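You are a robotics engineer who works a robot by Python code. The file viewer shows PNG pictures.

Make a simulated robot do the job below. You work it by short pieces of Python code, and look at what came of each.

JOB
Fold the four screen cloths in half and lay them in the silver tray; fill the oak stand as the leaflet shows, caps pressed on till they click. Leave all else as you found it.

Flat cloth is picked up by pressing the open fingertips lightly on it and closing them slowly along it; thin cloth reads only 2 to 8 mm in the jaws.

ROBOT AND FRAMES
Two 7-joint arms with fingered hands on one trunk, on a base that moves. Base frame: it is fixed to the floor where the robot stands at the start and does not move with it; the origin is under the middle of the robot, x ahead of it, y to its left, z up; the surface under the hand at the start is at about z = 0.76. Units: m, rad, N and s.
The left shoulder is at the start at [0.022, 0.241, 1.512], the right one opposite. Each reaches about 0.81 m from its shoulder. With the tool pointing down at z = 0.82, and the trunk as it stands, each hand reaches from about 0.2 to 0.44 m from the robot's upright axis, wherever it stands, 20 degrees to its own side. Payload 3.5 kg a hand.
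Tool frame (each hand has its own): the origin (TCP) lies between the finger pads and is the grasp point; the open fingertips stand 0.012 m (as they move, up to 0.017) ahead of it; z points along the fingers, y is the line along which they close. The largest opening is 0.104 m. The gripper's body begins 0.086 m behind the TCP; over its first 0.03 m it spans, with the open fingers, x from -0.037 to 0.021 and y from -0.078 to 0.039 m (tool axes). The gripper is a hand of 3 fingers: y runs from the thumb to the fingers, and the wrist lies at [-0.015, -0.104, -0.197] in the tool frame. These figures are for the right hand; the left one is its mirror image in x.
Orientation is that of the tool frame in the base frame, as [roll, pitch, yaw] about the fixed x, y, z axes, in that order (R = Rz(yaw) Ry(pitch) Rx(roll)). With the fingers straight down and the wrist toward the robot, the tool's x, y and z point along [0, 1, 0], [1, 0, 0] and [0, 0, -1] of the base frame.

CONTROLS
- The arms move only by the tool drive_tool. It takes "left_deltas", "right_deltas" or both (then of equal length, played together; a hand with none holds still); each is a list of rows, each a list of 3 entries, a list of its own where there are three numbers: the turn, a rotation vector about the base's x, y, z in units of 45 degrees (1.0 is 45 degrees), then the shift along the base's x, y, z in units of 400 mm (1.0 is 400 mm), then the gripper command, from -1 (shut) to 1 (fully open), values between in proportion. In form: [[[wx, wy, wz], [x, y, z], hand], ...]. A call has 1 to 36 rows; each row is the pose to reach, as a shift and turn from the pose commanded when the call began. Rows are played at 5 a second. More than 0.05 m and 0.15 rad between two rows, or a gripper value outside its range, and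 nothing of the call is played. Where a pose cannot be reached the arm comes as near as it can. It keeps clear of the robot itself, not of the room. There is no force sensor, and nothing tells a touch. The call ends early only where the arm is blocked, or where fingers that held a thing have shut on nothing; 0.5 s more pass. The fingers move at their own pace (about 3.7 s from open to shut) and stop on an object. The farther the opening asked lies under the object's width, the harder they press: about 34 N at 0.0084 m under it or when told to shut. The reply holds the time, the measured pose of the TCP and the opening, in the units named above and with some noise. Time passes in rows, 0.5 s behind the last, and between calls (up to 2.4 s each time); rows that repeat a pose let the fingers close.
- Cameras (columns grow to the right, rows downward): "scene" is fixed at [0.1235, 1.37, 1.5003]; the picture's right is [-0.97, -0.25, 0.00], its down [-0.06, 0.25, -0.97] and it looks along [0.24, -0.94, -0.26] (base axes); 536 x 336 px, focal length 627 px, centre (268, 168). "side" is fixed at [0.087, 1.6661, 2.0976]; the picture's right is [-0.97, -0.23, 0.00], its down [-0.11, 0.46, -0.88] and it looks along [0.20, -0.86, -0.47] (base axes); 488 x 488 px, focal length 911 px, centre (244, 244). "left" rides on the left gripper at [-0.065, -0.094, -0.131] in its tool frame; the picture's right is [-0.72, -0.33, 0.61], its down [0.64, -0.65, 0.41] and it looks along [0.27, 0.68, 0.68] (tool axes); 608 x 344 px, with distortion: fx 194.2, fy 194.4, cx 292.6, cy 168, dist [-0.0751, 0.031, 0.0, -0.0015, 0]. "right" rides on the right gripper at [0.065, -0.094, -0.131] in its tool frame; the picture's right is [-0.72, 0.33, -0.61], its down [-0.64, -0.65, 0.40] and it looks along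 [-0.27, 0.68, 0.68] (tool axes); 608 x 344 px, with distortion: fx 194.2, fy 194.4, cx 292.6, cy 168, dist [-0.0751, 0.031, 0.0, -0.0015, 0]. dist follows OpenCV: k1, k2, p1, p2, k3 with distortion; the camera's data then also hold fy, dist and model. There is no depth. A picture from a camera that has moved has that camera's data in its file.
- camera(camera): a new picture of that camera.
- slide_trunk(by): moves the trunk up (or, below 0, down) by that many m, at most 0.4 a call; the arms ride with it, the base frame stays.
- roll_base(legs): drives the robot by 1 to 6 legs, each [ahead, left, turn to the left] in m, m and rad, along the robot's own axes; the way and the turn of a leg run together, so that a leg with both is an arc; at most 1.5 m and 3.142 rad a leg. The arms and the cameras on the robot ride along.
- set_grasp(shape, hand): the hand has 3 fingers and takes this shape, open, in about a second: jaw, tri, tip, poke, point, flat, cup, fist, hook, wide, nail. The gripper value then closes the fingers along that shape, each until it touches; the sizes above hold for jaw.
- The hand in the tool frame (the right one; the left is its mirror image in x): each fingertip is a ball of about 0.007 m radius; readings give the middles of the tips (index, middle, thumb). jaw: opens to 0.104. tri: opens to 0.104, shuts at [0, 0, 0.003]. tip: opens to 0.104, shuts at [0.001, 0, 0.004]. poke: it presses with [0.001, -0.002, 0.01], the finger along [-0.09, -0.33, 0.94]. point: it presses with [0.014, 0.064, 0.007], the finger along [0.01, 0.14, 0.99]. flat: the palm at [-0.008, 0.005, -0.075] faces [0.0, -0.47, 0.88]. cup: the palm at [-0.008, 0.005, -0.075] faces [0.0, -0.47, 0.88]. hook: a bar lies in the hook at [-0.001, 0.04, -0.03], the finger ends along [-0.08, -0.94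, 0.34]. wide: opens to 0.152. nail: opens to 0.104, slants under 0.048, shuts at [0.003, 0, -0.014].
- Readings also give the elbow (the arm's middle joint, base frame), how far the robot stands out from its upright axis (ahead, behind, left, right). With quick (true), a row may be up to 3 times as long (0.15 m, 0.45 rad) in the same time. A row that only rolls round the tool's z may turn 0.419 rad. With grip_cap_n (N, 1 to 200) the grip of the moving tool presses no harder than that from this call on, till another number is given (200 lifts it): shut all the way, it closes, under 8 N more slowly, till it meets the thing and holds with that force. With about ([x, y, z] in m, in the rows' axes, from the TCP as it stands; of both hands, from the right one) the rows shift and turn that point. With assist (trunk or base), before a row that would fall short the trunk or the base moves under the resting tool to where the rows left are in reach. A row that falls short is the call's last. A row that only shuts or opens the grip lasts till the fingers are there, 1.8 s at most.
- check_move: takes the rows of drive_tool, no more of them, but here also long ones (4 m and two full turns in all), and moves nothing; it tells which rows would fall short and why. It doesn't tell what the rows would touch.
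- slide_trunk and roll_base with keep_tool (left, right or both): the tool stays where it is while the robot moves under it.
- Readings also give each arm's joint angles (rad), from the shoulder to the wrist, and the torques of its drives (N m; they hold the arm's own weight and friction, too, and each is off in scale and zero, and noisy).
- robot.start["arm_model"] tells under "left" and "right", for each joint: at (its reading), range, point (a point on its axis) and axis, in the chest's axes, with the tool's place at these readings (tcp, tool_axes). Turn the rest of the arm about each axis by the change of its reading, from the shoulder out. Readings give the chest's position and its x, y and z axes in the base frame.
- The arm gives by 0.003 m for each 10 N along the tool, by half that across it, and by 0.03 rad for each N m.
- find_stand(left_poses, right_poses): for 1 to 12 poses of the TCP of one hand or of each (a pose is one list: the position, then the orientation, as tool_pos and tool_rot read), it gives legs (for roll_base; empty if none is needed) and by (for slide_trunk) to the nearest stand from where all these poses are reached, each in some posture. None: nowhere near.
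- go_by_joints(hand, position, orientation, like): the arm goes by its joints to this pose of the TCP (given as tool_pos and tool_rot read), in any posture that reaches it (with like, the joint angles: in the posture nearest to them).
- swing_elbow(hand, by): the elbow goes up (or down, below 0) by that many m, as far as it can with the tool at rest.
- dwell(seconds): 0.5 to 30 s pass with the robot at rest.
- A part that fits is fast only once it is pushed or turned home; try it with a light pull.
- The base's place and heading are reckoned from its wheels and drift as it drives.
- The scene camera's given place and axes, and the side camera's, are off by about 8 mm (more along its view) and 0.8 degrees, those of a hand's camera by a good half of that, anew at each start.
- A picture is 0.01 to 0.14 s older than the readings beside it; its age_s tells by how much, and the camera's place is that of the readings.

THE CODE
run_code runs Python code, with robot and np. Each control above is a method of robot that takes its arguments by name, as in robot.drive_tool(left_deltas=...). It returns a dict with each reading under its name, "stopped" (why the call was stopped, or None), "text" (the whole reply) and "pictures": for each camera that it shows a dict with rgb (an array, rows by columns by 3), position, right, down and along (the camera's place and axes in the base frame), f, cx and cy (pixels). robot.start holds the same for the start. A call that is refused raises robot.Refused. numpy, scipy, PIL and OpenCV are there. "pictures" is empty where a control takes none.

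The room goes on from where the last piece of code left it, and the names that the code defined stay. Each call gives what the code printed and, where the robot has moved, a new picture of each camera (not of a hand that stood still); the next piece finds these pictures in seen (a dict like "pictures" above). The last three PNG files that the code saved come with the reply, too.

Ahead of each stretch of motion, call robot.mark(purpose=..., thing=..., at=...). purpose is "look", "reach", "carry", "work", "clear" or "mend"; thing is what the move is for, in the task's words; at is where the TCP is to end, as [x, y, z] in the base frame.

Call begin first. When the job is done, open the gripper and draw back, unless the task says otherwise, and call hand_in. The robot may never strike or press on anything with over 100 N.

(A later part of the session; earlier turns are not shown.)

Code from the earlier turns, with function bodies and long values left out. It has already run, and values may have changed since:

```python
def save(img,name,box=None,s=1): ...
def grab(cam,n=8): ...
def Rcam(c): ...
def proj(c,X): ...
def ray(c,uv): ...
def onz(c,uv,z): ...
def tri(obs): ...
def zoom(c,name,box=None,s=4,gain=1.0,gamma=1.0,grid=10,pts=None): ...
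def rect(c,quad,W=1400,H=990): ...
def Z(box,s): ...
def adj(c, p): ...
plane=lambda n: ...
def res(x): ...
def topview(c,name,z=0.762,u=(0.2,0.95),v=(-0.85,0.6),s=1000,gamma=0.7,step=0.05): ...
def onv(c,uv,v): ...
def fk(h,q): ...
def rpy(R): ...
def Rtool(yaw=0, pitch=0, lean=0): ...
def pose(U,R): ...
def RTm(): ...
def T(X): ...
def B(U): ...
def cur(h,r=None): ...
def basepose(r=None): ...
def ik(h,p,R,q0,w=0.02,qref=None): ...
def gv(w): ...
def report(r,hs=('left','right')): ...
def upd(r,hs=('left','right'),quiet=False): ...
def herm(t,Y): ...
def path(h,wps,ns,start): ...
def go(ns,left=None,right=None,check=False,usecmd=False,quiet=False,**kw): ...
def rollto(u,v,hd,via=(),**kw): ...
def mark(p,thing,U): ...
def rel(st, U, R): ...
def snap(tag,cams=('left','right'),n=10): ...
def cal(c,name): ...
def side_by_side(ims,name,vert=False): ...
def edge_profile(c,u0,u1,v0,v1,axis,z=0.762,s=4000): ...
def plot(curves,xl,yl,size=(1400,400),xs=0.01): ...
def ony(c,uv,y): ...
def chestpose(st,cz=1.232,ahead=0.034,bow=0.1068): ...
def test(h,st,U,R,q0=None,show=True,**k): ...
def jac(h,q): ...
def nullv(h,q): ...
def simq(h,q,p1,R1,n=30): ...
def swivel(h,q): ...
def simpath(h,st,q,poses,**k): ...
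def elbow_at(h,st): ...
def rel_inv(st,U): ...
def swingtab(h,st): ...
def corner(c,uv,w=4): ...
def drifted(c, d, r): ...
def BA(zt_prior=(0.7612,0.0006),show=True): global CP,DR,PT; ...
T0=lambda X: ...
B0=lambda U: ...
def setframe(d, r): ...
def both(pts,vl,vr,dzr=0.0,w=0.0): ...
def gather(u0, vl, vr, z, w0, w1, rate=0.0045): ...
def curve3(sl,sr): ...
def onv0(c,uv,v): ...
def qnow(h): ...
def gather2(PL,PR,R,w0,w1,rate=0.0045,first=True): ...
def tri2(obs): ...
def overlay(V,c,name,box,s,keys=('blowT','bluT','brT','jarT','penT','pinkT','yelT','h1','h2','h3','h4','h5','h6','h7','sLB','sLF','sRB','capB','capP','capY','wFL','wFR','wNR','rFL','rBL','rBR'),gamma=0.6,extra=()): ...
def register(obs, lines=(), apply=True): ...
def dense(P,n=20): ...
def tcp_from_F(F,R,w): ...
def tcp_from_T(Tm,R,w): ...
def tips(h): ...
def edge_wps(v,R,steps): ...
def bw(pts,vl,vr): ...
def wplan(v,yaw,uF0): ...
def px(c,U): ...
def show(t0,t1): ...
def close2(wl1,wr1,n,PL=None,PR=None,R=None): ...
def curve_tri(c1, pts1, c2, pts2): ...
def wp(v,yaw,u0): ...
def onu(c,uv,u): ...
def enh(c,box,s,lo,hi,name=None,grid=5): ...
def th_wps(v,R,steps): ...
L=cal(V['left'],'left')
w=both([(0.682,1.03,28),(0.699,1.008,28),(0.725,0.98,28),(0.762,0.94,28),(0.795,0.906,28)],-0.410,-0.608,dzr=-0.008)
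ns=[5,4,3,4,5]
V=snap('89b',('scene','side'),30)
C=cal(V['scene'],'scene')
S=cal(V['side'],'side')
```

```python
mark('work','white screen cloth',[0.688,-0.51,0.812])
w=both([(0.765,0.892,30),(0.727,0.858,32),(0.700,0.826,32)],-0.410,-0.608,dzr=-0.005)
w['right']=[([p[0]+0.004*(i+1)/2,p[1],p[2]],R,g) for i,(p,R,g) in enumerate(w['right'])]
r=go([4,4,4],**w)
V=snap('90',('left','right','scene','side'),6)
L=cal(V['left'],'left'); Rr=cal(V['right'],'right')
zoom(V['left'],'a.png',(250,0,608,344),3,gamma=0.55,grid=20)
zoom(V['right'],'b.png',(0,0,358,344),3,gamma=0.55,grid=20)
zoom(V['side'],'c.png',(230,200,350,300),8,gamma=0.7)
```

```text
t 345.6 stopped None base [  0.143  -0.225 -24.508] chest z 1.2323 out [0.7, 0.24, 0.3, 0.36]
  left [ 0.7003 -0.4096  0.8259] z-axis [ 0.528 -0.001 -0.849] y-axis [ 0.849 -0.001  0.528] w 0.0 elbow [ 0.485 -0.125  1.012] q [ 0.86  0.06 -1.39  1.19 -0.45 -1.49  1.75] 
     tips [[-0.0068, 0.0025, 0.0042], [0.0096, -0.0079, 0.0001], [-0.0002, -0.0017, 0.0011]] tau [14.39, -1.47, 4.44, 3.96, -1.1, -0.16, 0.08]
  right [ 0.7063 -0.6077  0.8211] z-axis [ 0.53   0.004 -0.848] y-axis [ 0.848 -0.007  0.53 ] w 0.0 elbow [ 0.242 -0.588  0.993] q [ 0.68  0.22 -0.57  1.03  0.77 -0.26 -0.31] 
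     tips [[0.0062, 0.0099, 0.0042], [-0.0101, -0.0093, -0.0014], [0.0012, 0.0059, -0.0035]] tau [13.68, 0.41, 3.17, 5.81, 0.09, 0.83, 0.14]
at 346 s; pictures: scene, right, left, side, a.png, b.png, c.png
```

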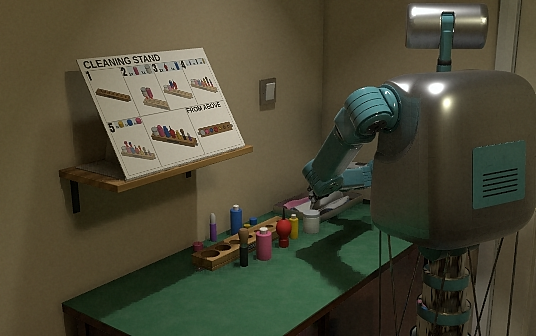

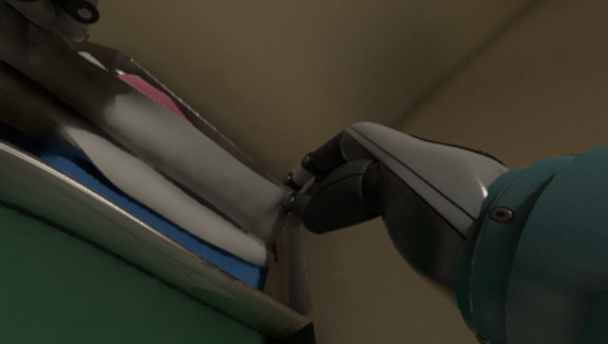

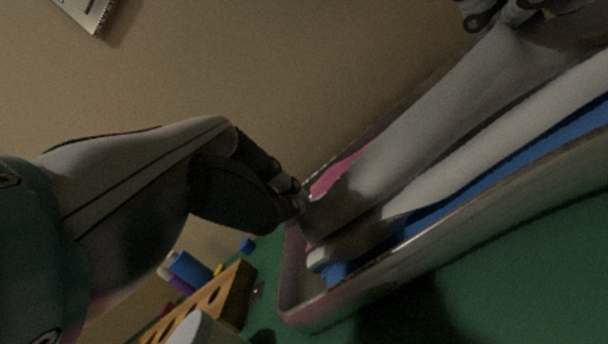

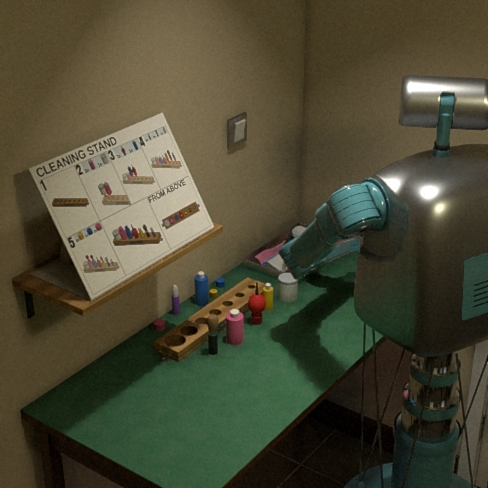

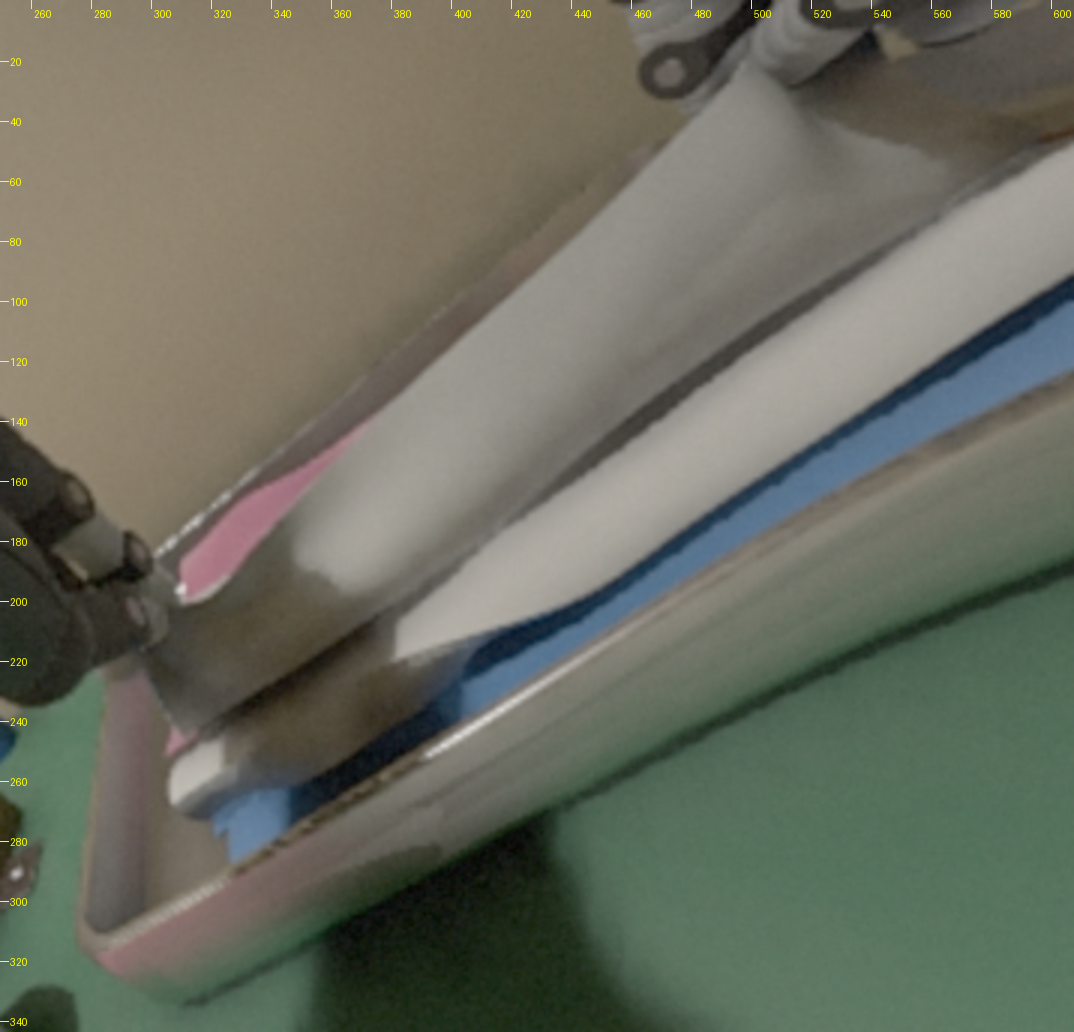

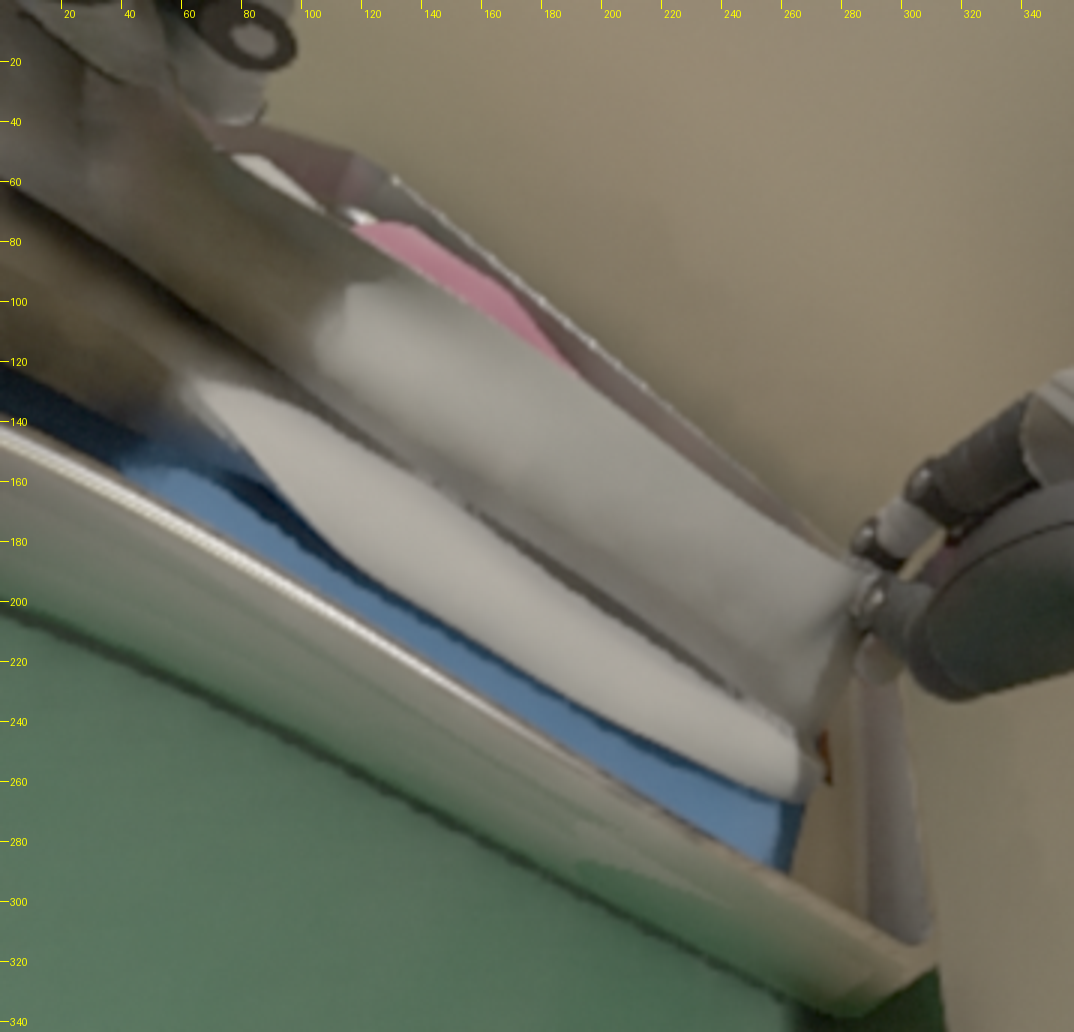

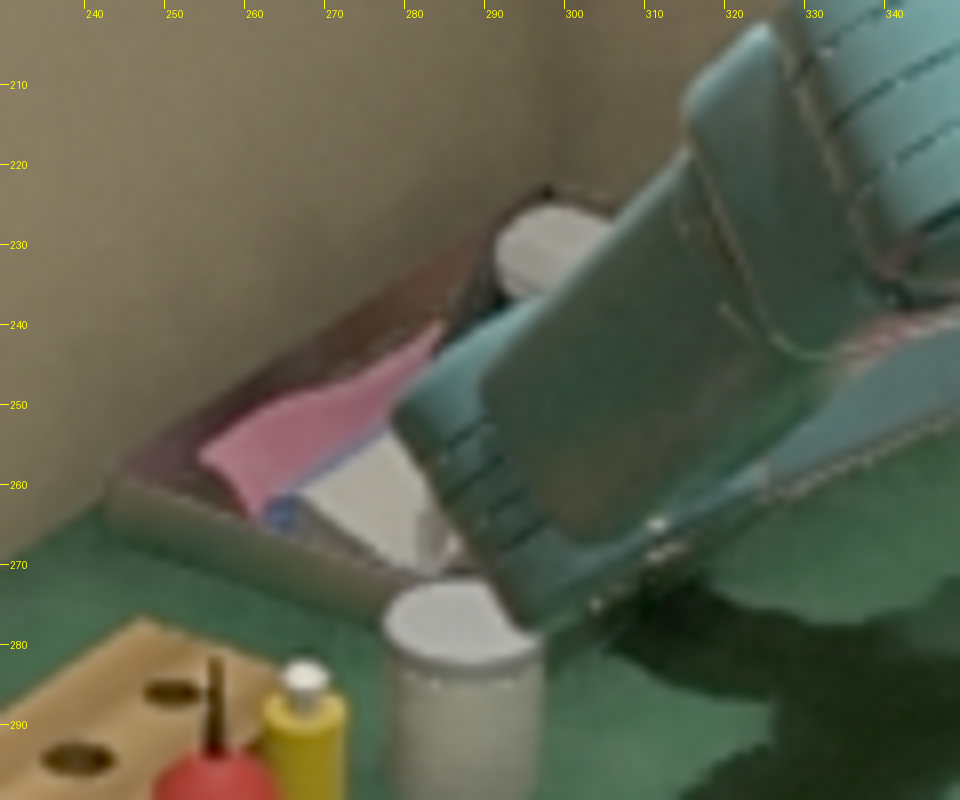

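```python
pts=[(0.725,0.88,31),(0.725,0.96,30),(0.695,1.02,29),(0.675,1.045,29),(0.625,1.045,33),(0.618,1.0,33),(0.66,1.003,30),(0.69,1.008,28)]
w=both(pts,-0.411,-0.609,dzr=-0.008)
go([3,4,4,3,4,4,4,4],check=True,**w)
for h in ('left','right'): simpath(h,tuple(basepose()),qnow(h),[(a,b_) for a,b_,c in w[h]])
```

```text
every row is in reach
left fingertips at the last pose, as now bent (base frame): [[0.501, -0.633, 1.006], [0.496, -0.613, 1.004], [0.498, -0.626, 1.006]]
right fingertips at the last pose, as now bent (base frame): [[0.443, -0.808, 1.0], [0.419, -0.818, 0.997], [0.436, -0.812, 1.006]]
  left [ 0.725 -0.411  0.88 ] q [ 0.95  0.11 -1.32  1.29 -0.35 -1.52  1.62] elbow [ 0.504 -0.12   1.034] wrist [ 0.53 -0.4   1.  ] sw 61
  left [ 0.725 -0.411  0.96 ] q [ 1.05  0.14 -1.24  1.48 -0.25 -1.66  1.47] elbow [ 0.526 -0.117  1.059] wrist [ 0.54 -0.4   1.08] sw 60
  left [ 0.695 -0.411  1.02 ] q [ 1.11  0.13 -1.19  1.65 -0.2  -1.85  1.37] elbow [ 0.534 -0.125  1.076] wrist [ 0.51 -0.4   1.14] sw 59
  left [ 0.675 -0.411  1.045] q [ 1.14  0.11 -1.18  1.72 -0.2  -1.95  1.33] elbow [ 0.535 -0.133  1.083] wrist [ 0.49 -0.4   1.17] sw 59
  left [ 0.625 -0.411  1.045] q [ 1.11  0.06 -1.29  1.83 -0.3  -2.1   1.37] elbow [ 0.524 -0.145  1.074] wrist [ 0.43 -0.4   1.15] sw 61
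  left [ 0.618 -0.411  1.   ] q [ 1.03  0.07 -1.35  1.79 -0.35 -2.05  1.45] elbow [ 0.512 -0.137  1.053] wrist [ 0.42 -0.4   1.11] sw 60
  left [ 0.66  -0.411  1.003] q [ 1.06  0.11 -1.26  1.72 -0.26 -1.93  1.42] elbow [ 0.524 -0.128  1.063] wrist [ 0.47 -0.4   1.12] sw 60
  left [ 0.69  -0.411  1.008] q [ 1.09  0.13 -1.21  1.65 -0.19 -1.85  1.39] elbow [ 0.532 -0.124  1.072] wrist [ 0.51 -0.4   1.13] sw 59
  right [ 0.725 -0.609  0.872] q [ 0.75  0.18 -0.49  1.07  0.64 -0.42 -0.24] elbow [ 0.257 -0.585  1.006] wrist [ 0.53 -0.62  0.99] sw 28
  right [ 0.725 -0.609  0.952] q [ 0.79  0.19 -0.42  1.3   0.52 -0.7  -0.1 ] elbow [ 0.263 -0.594  1.015] wrist [ 0.54 -0.62  1.07] sw 25
  right [ 0.695 -0.609  1.012] q [ 0.79  0.25 -0.39  1.55  0.5  -0.94 -0.  ] elbow [ 0.254 -0.61   1.018] wrist [ 0.51 -0.62  1.13] sw 26
  right [ 0.675 -0.609  1.037] q [ 0.78  0.28 -0.36  1.67  0.51 -1.04  0.04] elbow [ 0.246 -0.618  1.018] wrist [ 0.49 -0.62  1.16] sw 26
  right [ 0.625 -0.609  1.037] q [ 0.6   0.37 -0.3   1.91  0.52 -1.01  0.07] elbow [ 0.195 -0.625  0.993] wrist [ 0.43 -0.62  1.15] sw 27
  right [ 0.618 -0.609  0.992] q [ 0.5   0.38 -0.3   1.88  0.51 -0.89  0.03] elbow [ 0.171 -0.616  0.979] wrist [ 0.42 -0.62  1.1 ] sw 28
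  right [ 0.66  -0.609  0.995] q [ 0.66  0.31 -0.35  1.7   0.5  -0.93  0.01] elbow [ 0.217 -0.613  0.996] wrist [ 0.47 -0.62  1.11] sw 26
  right [ 0.69  -0.609  1.   ] q [ 0.77  0.25 -0.39  1.55  0.5  -0.94 -0.01] elbow [ 0.249 -0.609  1.014] wrist [ 0.51 -0.62  1.13] sw 26
at 346 s; pictures: scene, side
```

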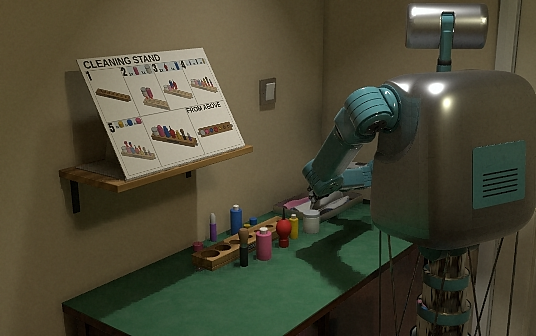

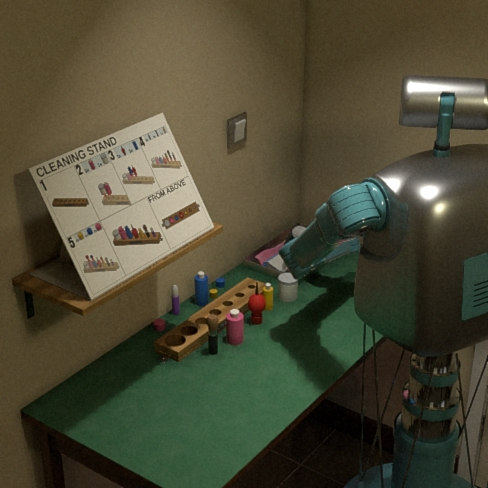

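```python
mark('mend','white screen cloth',[0.625,-0.51,1.045])
pts=[(0.735,0.885,31),(0.75,0.955,30),(0.735,1.012,29),(0.69,1.047,29),(0.625,1.047,33)]
w=both(pts,-0.411,-0.609,dzr=-0.006)
r=go([3,4,4,4,6],**w)
V=snap('91',('left','right','scene','side'),6)
zoom(V['left'],'a.png',(250,100,608,344),3,gamma=0.55,grid=20)
zoom(V['right'],'b.png',(0,100,358,344),3,gamma=0.55,grid=20)
zoom(V['scene'],'c.png',(270,140,390,240),8,gamma=0.7)
```

```text
t 350.9 stopped stopped in row 19 (right hand): the arm was blocked; the commanded pose is now the measured one base [  0.143  -0.225 -24.508] chest z 1.2328 out [0.65, 0.24, 0.3, 0.4]
  left [ 0.6546 -0.4126  1.0466] z-axis [ 0.509 -0.007 -0.861] y-axis [0.861 0.001 0.509] w 0.0 elbow [ 0.524 -0.142  1.063] q [ 1.05  0.06 -1.16  1.78 -0.33 -2.    1.27] 
     tips [[-0.0068, 0.0025, 0.0042], [0.0096, -0.0079, 0.0001], [0.0003, -0.0022, 0.0011]] tau [14.65, -1.26, 5.48, 3.43, -0.89, 0.28, 0.02]
  right [ 0.6562 -0.6047  1.0416] z-axis [ 0.509 -0.001 -0.861] y-axis [0.861 0.004 0.509] w 0.0 elbow [ 0.23  -0.625  1.008] q [ 0.71  0.34 -0.35  1.81  0.51 -1.04  0.08] 
     tips [[0.0062, 0.0099, 0.0042], [-0.0101, -0.0093, -0.0014], [0.0012, 0.0059, -0.0035]] tau [13.54, 0.66, 3.45, 5.19, -0.11, 0.83, 0.19]
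at 352 s; pictures: scene, right, left, side, a.png, b.png, c.png
```

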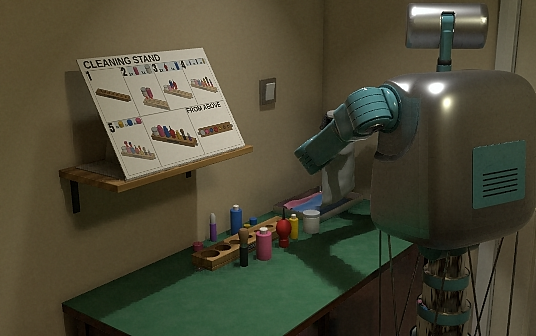

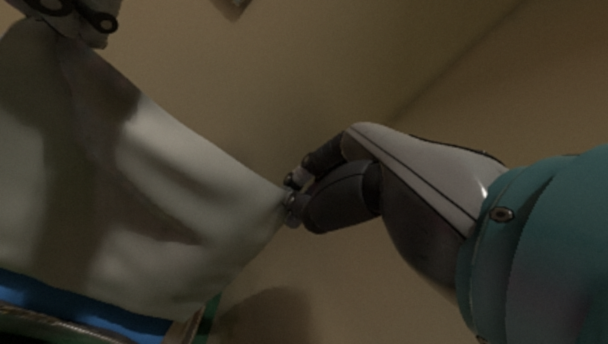

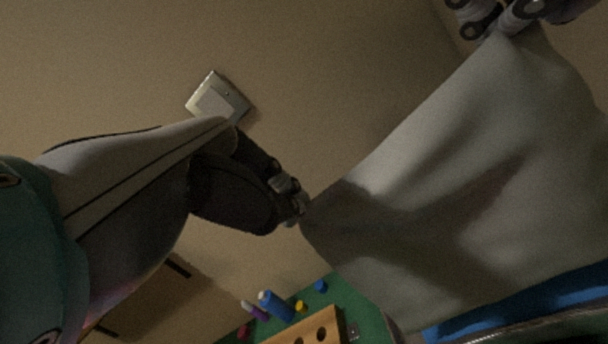

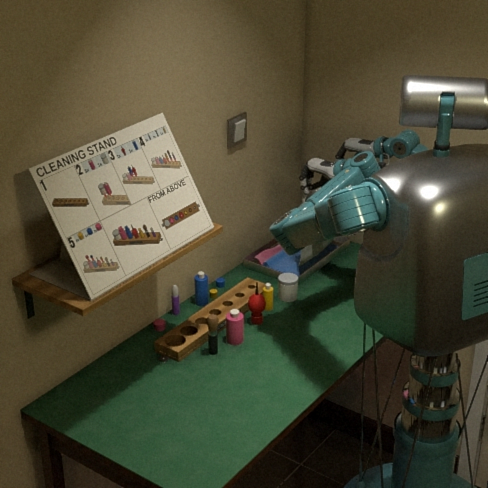

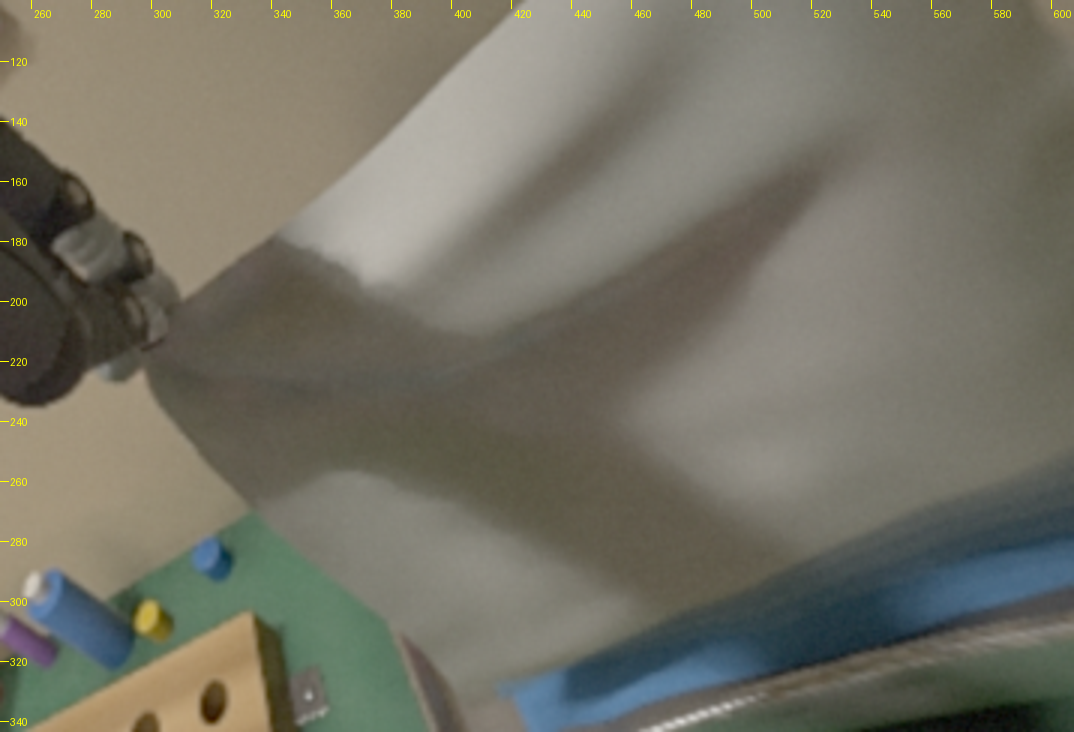

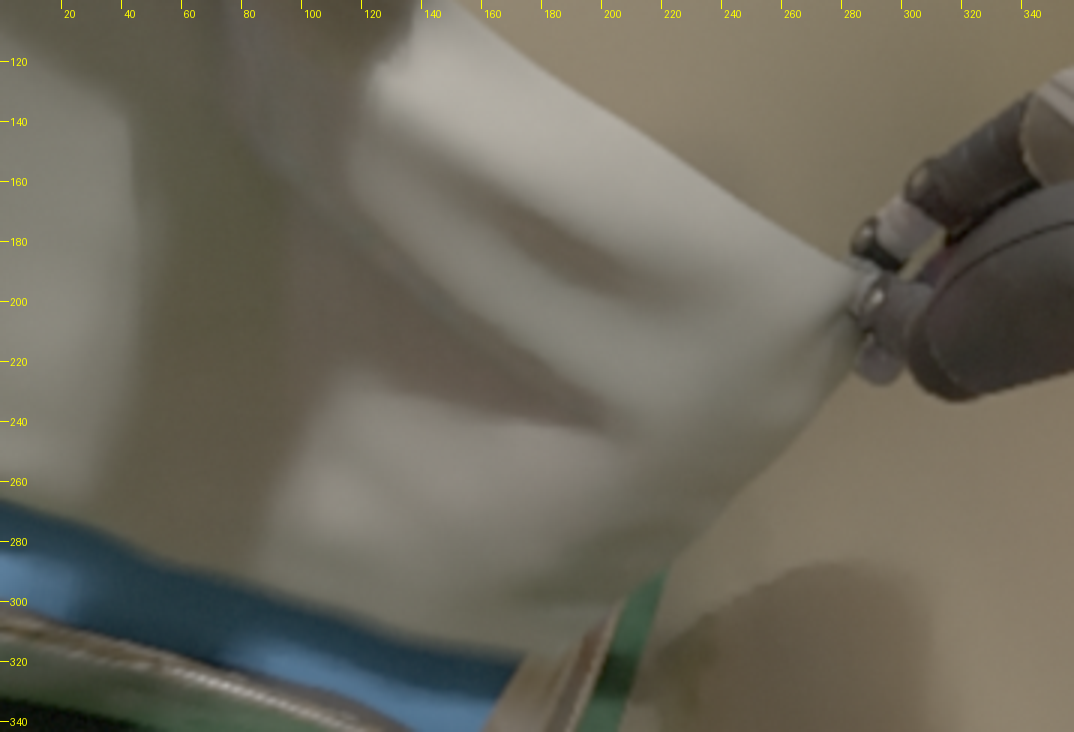

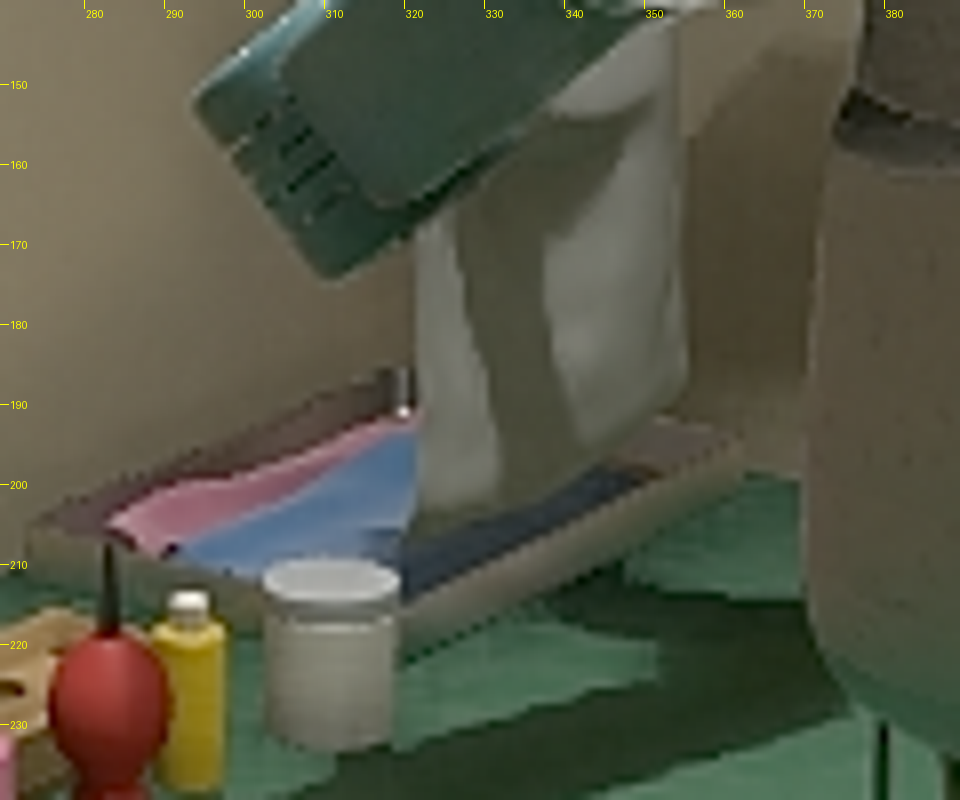

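```python
r=upd(robot.swing_elbow(hand='right',by=-0.022))
pts=[(0.624,1.04,33),(0.616,1.015,34),(0.622,0.996,33),(0.655,0.998,31),(0.678,1.012,29),(0.684,1.028,28)]
w=both(pts,-0.411,-0.608,dzr=-0.008)
for h in ('right',): simpath(h,tuple(basepose()),qnow(h),[(a,b_) for a,b_,c in w[h]])
go([4,3,3,4,3,4],check=True,**w);
```

```text
t 353.5 stopped None base [  0.143  -0.225 -24.508] chest z 1.2333 out [0.65, 0.24, 0.3, 0.34]
  left [ 0.6546 -0.4126  1.0465] z-axis [ 0.509 -0.007 -0.861] y-axis [0.861 0.001 0.509] w 0.0 elbow [ 0.523 -0.141  1.064] q [ 1.05  0.06 -1.16  1.78 -0.34 -2.    1.28] 
     tips [[-0.0068, 0.0025, 0.0042], [0.0096, -0.0079, 0.0001], [0.0003, -0.0022, 0.0011]] tau [14.63, -1.23, 5.45, 3.34, -0.91, 0.27, 0.03]
  right [ 0.6564 -0.6046  1.0414] z-axis [ 0.509  0.001 -0.861] y-axis [0.861 0.004 0.509] w 0.0 elbow [ 0.246 -0.578  0.991] q [ 0.65  0.15 -0.18  1.8   0.46 -1.14 -0.13] 
     tips [[0.0062, 0.0099, 0.0042], [-0.0101, -0.0093, -0.0014], [0.0012, 0.0059, -0.0035]] tau [12.93, 0.62, 1.66, 5.35, 0.04, 0.91, 0.18]
  right [ 0.624 -0.608  1.032] q [ 0.55  0.19 -0.14  1.91  0.49 -1.1  -0.14] elbow [ 0.209 -0.577  0.973] wrist [ 0.43 -0.62  1.14] sw 13
  right [ 0.616 -0.608  1.007] q [ 0.47  0.2  -0.13  1.92  0.5  -1.01 -0.18] elbow [ 0.189 -0.57   0.962] wrist [ 0.42 -0.62  1.11] sw 14
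  right [ 0.622 -0.608  0.988] q [ 0.46  0.19 -0.14  1.86  0.5  -0.97 -0.2 ] elbow [ 0.188 -0.567  0.961] wrist [ 0.43 -0.62  1.1 ] sw 14
  right [ 0.655 -0.608  0.99 ] q [ 0.58  0.15 -0.18  1.72  0.47 -0.98 -0.2 ] elbow [ 0.222 -0.568  0.976] wrist [ 0.46 -0.62  1.11] sw 13
  right [ 0.678 -0.608  1.004] q [ 0.68  0.12 -0.2   1.63  0.44 -1.03 -0.18] elbow [ 0.25  -0.571  0.993] wrist [ 0.49 -0.62  1.13] sw 12
  right [ 0.684 -0.608  1.02 ] q [ 0.74  0.11 -0.2   1.61  0.44 -1.08 -0.16] elbow [ 0.263 -0.574  1.004] wrist [ 0.5  -0.62  1.15] sw 12
every row is in reach
left fingertips at the last pose, as now bent (base frame): [[0.496, -0.631, 1.026], [0.491, -0.611, 1.024], [0.493, -0.622, 1.026]]
right fingertips at the last pose, as now bent (base frame): [[0.438, -0.805, 1.021], [0.414, -0.815, 1.018], [0.431, -0.809, 1.026]]
at 354 s; pictures: scene, side
```

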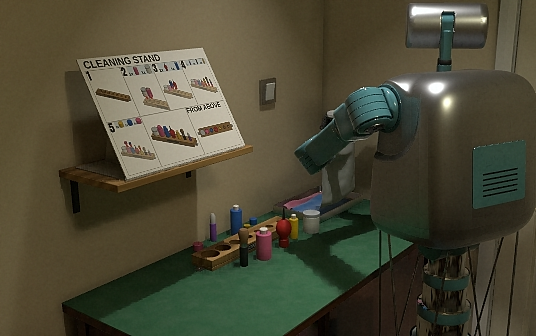

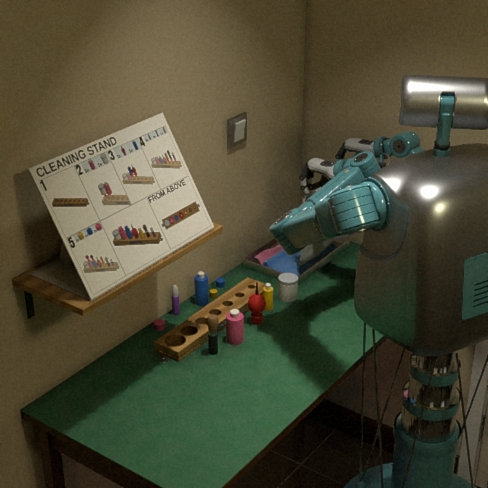

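```python
pts=[(0.622,1.042,33),(0.614,1.02,34),(0.620,0.996,33)]
w=both(pts,-0.411,-0.608,dzr=-0.008)
r=go([5,4,4],**w)
V=snap('92',('left','right','scene','side'),4)
zoom(V['left'],'a.png',(250,100,608,344),3,gamma=0.55,grid=20)
zoom(V['right'],'b.png',(0,100,358,344),3,gamma=0.55,grid=20)
zoom(V['scene'],'c.png',(270,140,390,240),8,gamma=0.7)
```

```text
t 356.8 stopped None base [  0.143  -0.225 -24.508] chest z 1.2328 out [0.62, 0.24, 0.3, 0.37]
  left [ 0.6199 -0.4109  0.9964] z-axis [ 0.546  0.005 -0.838] y-axis [0.838 0.002 0.546] w 0.0 elbow [ 0.47  -0.139  1.007] q [ 0.8  -0.01 -1.15  1.78 -0.64 -1.94  1.22] 
     tips [[-0.0068, 0.0025, 0.0042], [0.0096, -0.0079, 0.0001], [0.0003, -0.0022, 0.0011]] tau [12.71, -2.02, 4.39, 4.09, -0.89, 0.34, 0.07]
  right [ 0.6196 -0.6079  0.9881] z-axis [ 0.544 -0.002 -0.839] y-axis [ 0.839 -0.002  0.544] w 0.0 elbow [ 0.182 -0.581  0.963] q [ 0.44  0.25 -0.18  1.9   0.5  -0.95 -0.13] 
     tips [[0.0062, 0.0099, 0.0042], [-0.0101, -0.0093, -0.0014], [0.0012, 0.0059, -0.0035]] tau [10.46, 1.53, 2.55, 5.68, 0.19, 0.97, 0.1]
at 357 s; pictures: scene, right, left, side, a.png, b.png, c.png
```

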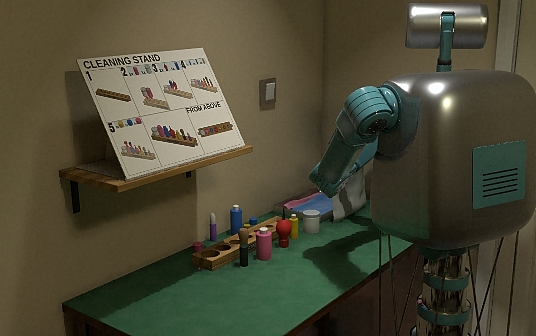

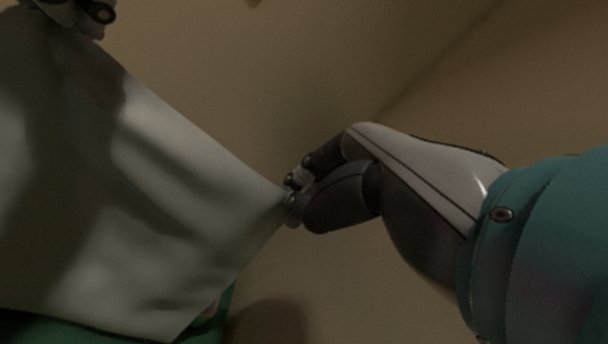

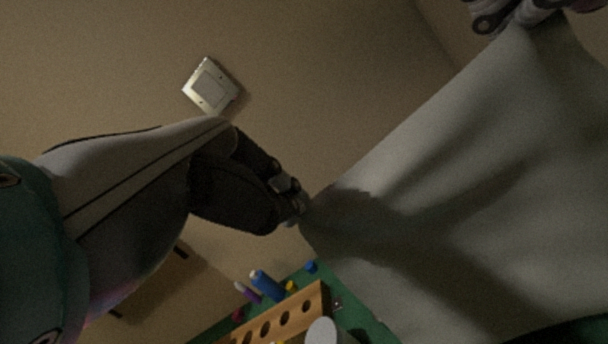

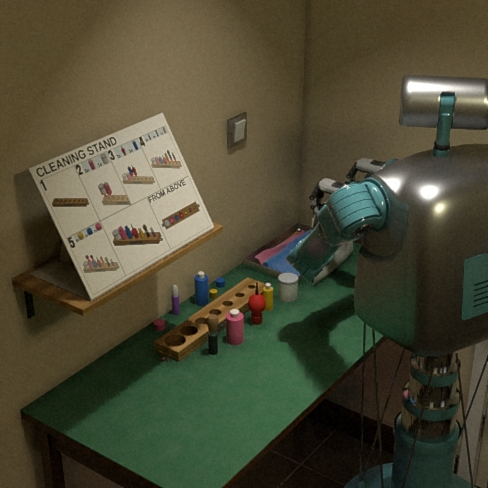

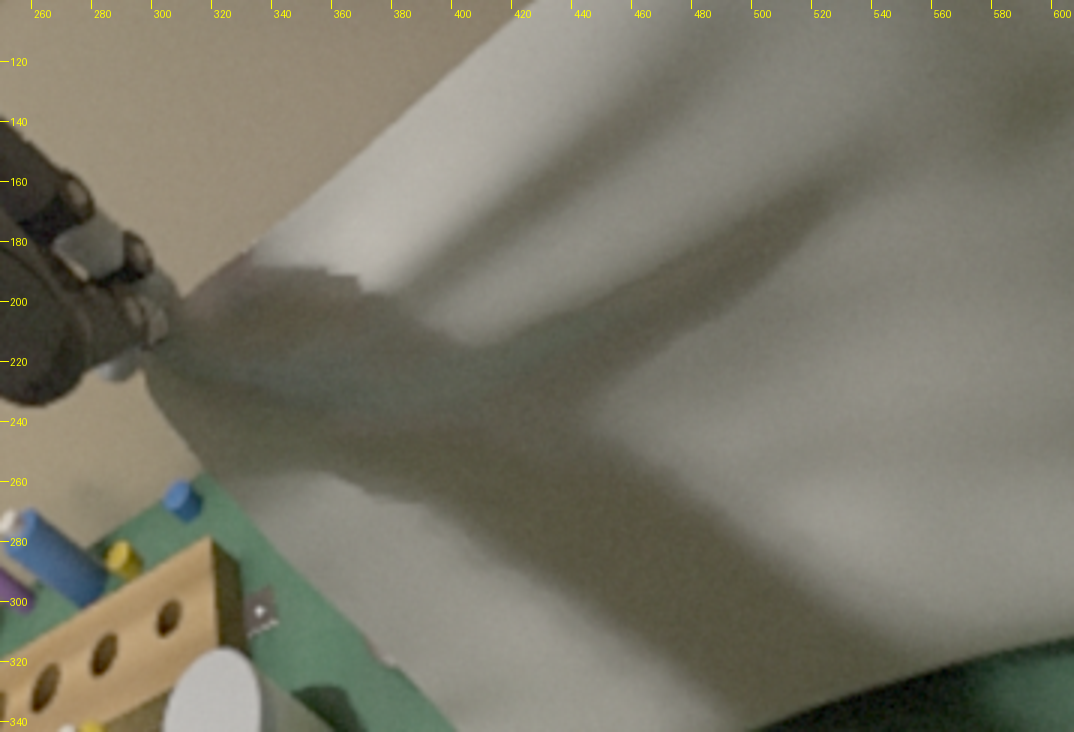

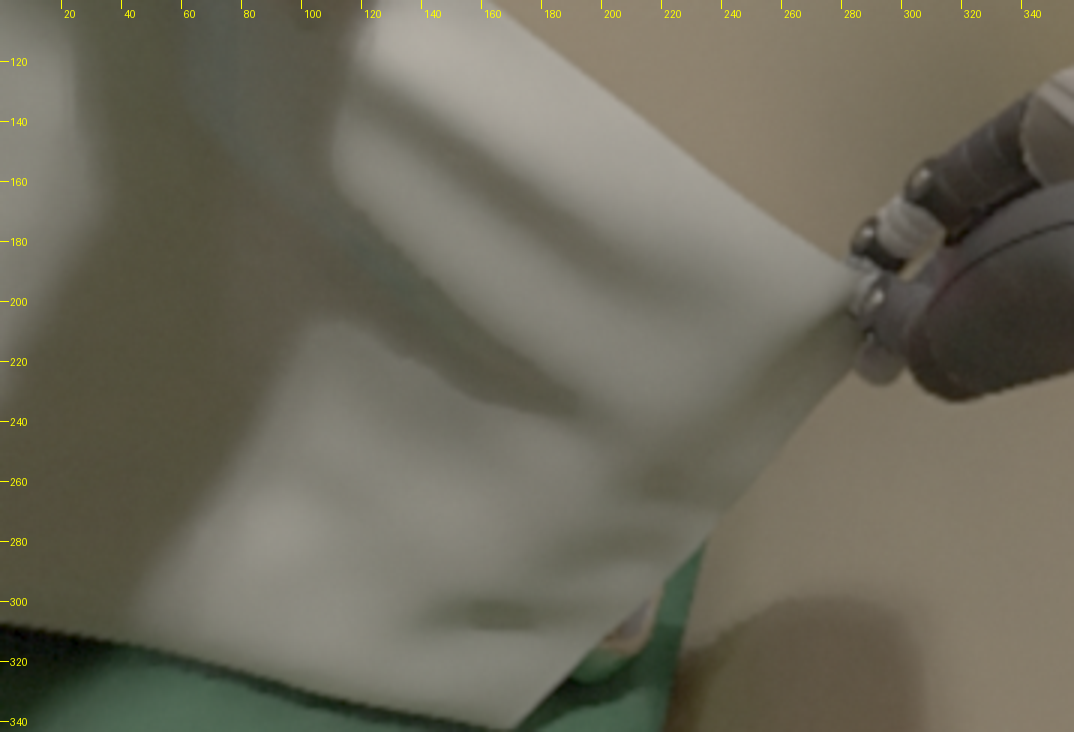

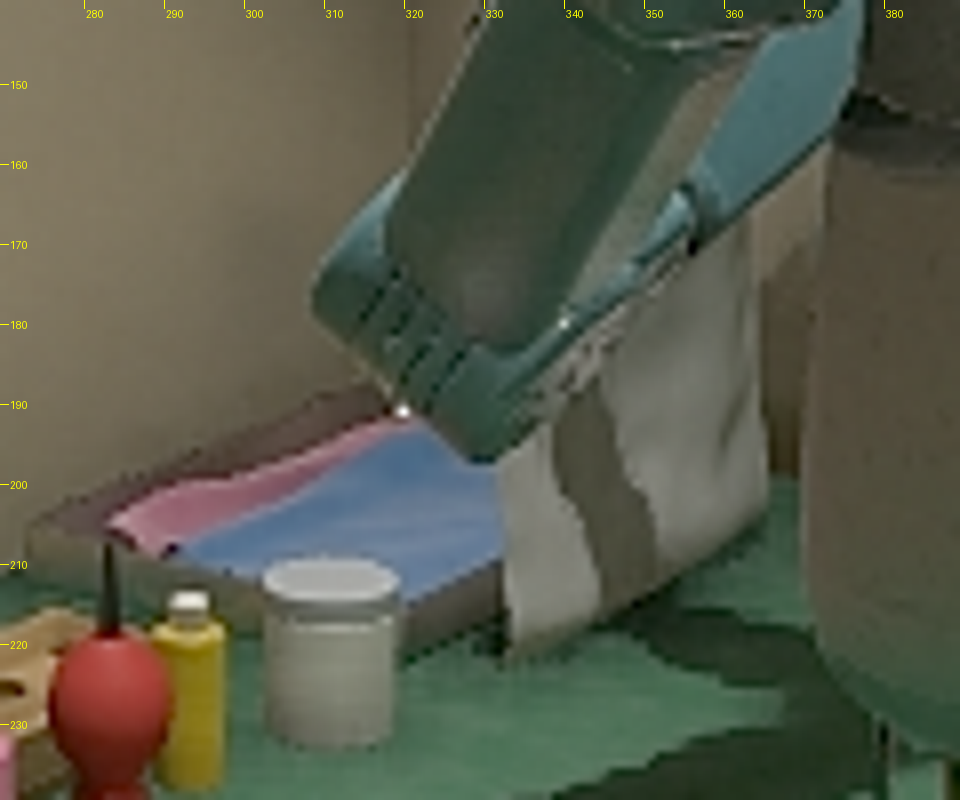

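```python
mark('work','white screen cloth',[0.795,-0.51,0.905])
pts=[(0.66,0.999,31),(0.685,1.012,29),(0.695,1.024,28)]
w=both(pts,-0.411,-0.608,dzr=-0.008)
r=go([4,3,4],**w)
V=snap('93',('left','right','scene','side'),4)
zoom(V['left'],'a.png',(250,100,608,344),3,gamma=0.55,grid=20)
zoom(V['right'],'b.png',(0,100,358,344),3,gamma=0.55,grid=20)
zoom(V['scene'],'c.png',(270,140,390,240),8,gamma=0.7)
```

```text
t 359.5 stopped None base [  0.143  -0.225 -24.508] chest z 1.2324 out [0.69, 0.24, 0.31, 0.37]
  left [ 0.6954 -0.4112  1.0239] z-axis [ 0.471  0.002 -0.882] y-axis [ 0.882 -0.001  0.471] w 0.0 elbow [ 0.503 -0.14   1.036] q [ 0.93  0.02 -0.96  1.67 -0.44 -1.81  1.14] 
     tips [[-0.0068, 0.0025, 0.0042], [0.0096, -0.0079, 0.0001], [0.0003, -0.0022, 0.0011]] tau [15.49, -1.9, 4.44, 4.05, -0.93, 0.33, 0.02]
  right [ 0.6953 -0.6082  1.0164] z-axis [ 0.471 -0.001 -0.882] y-axis [0.882 0.002 0.471] w 0.0 elbow [ 0.261 -0.608  1.016] q [ 0.78  0.24 -0.36  1.58  0.49 -0.99 -0.01] 
     tips [[0.0062, 0.0099, 0.0042], [-0.0101, -0.0093, -0.0014], [0.0009, 0.0066, -0.0038]] tau [14.48, -0.01, 3.31, 4.92, 0.08, 1.01, 0.04]
at 360 s; pictures: scene, right, left, side, a.png, b.png, c.png
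```

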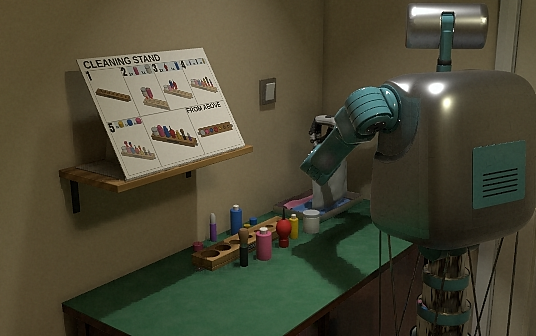

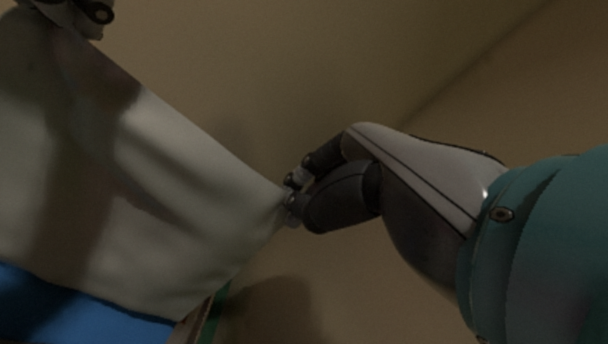

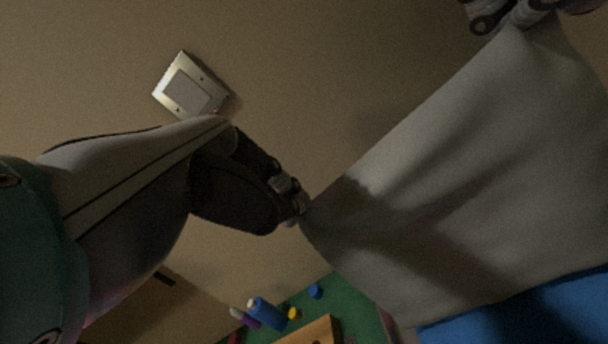

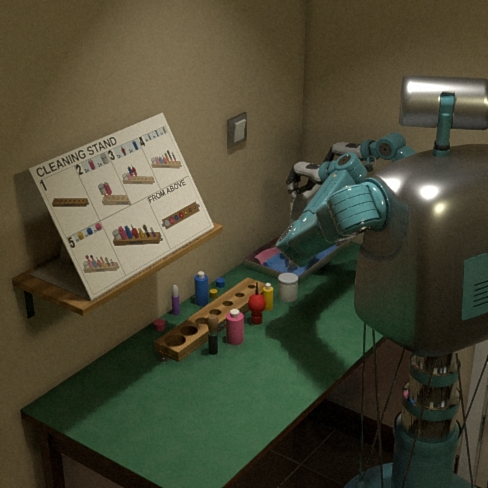

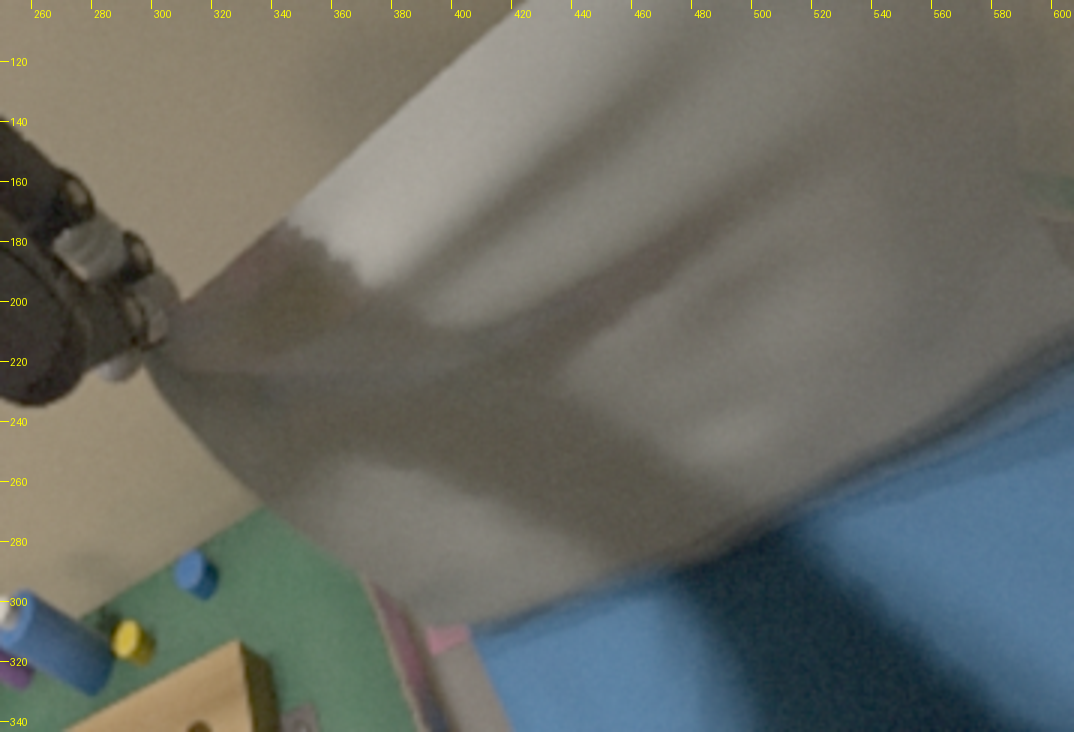

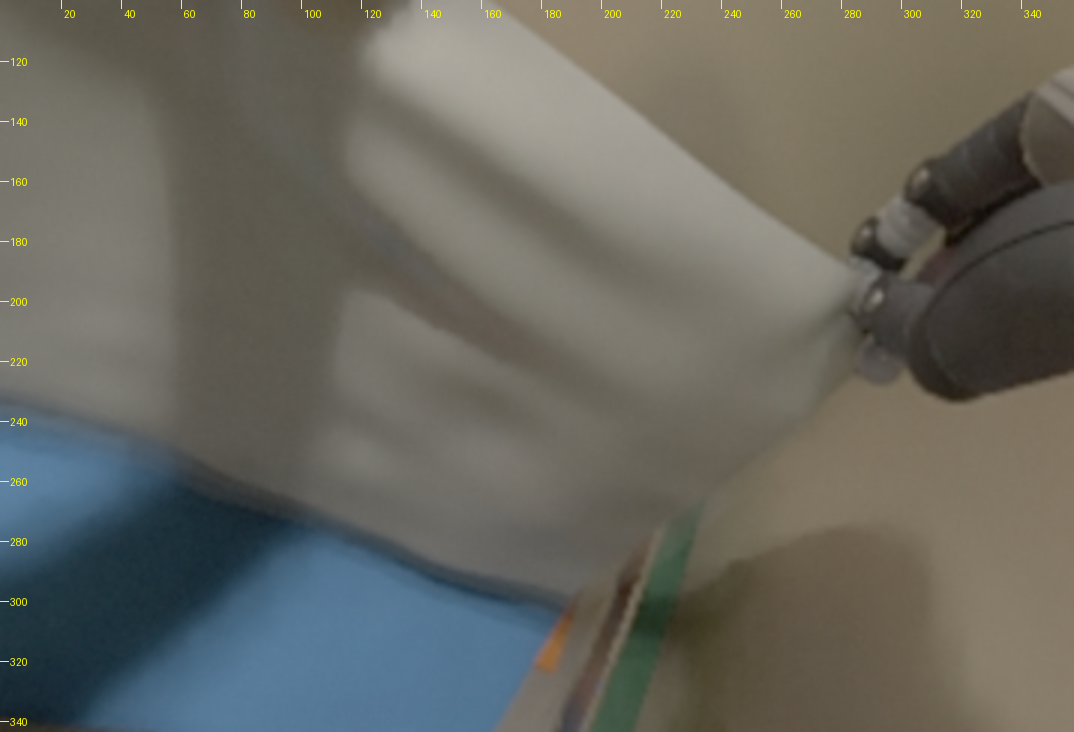

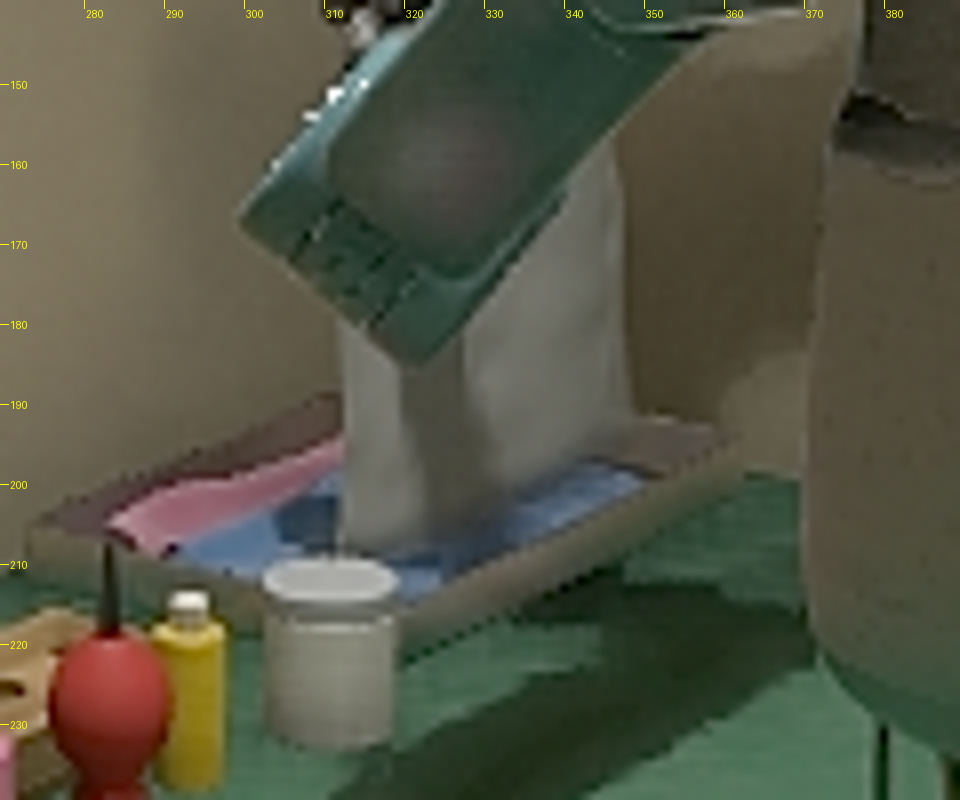

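```python
V=snap('93b',('left','right','scene','side'),3)
L=cal(V['left'],'left'); Rr=cal(V['right'],'right'); C=cal(V['scene'],'scene'); S=cal(V['side'],'side')
zoom(V['left'],'a.png',(350,190,608,344),4,gamma=0.55,grid=10)
zoom(V['right'],'b.png',(0,190,258,344),4,gamma=0.55,grid=10)
zoom(V['scene'],'c.png',(295,175,365,220),14,gamma=0.6)
```

```text
at 362 s; pictures: a.png, b.png, c.png
```

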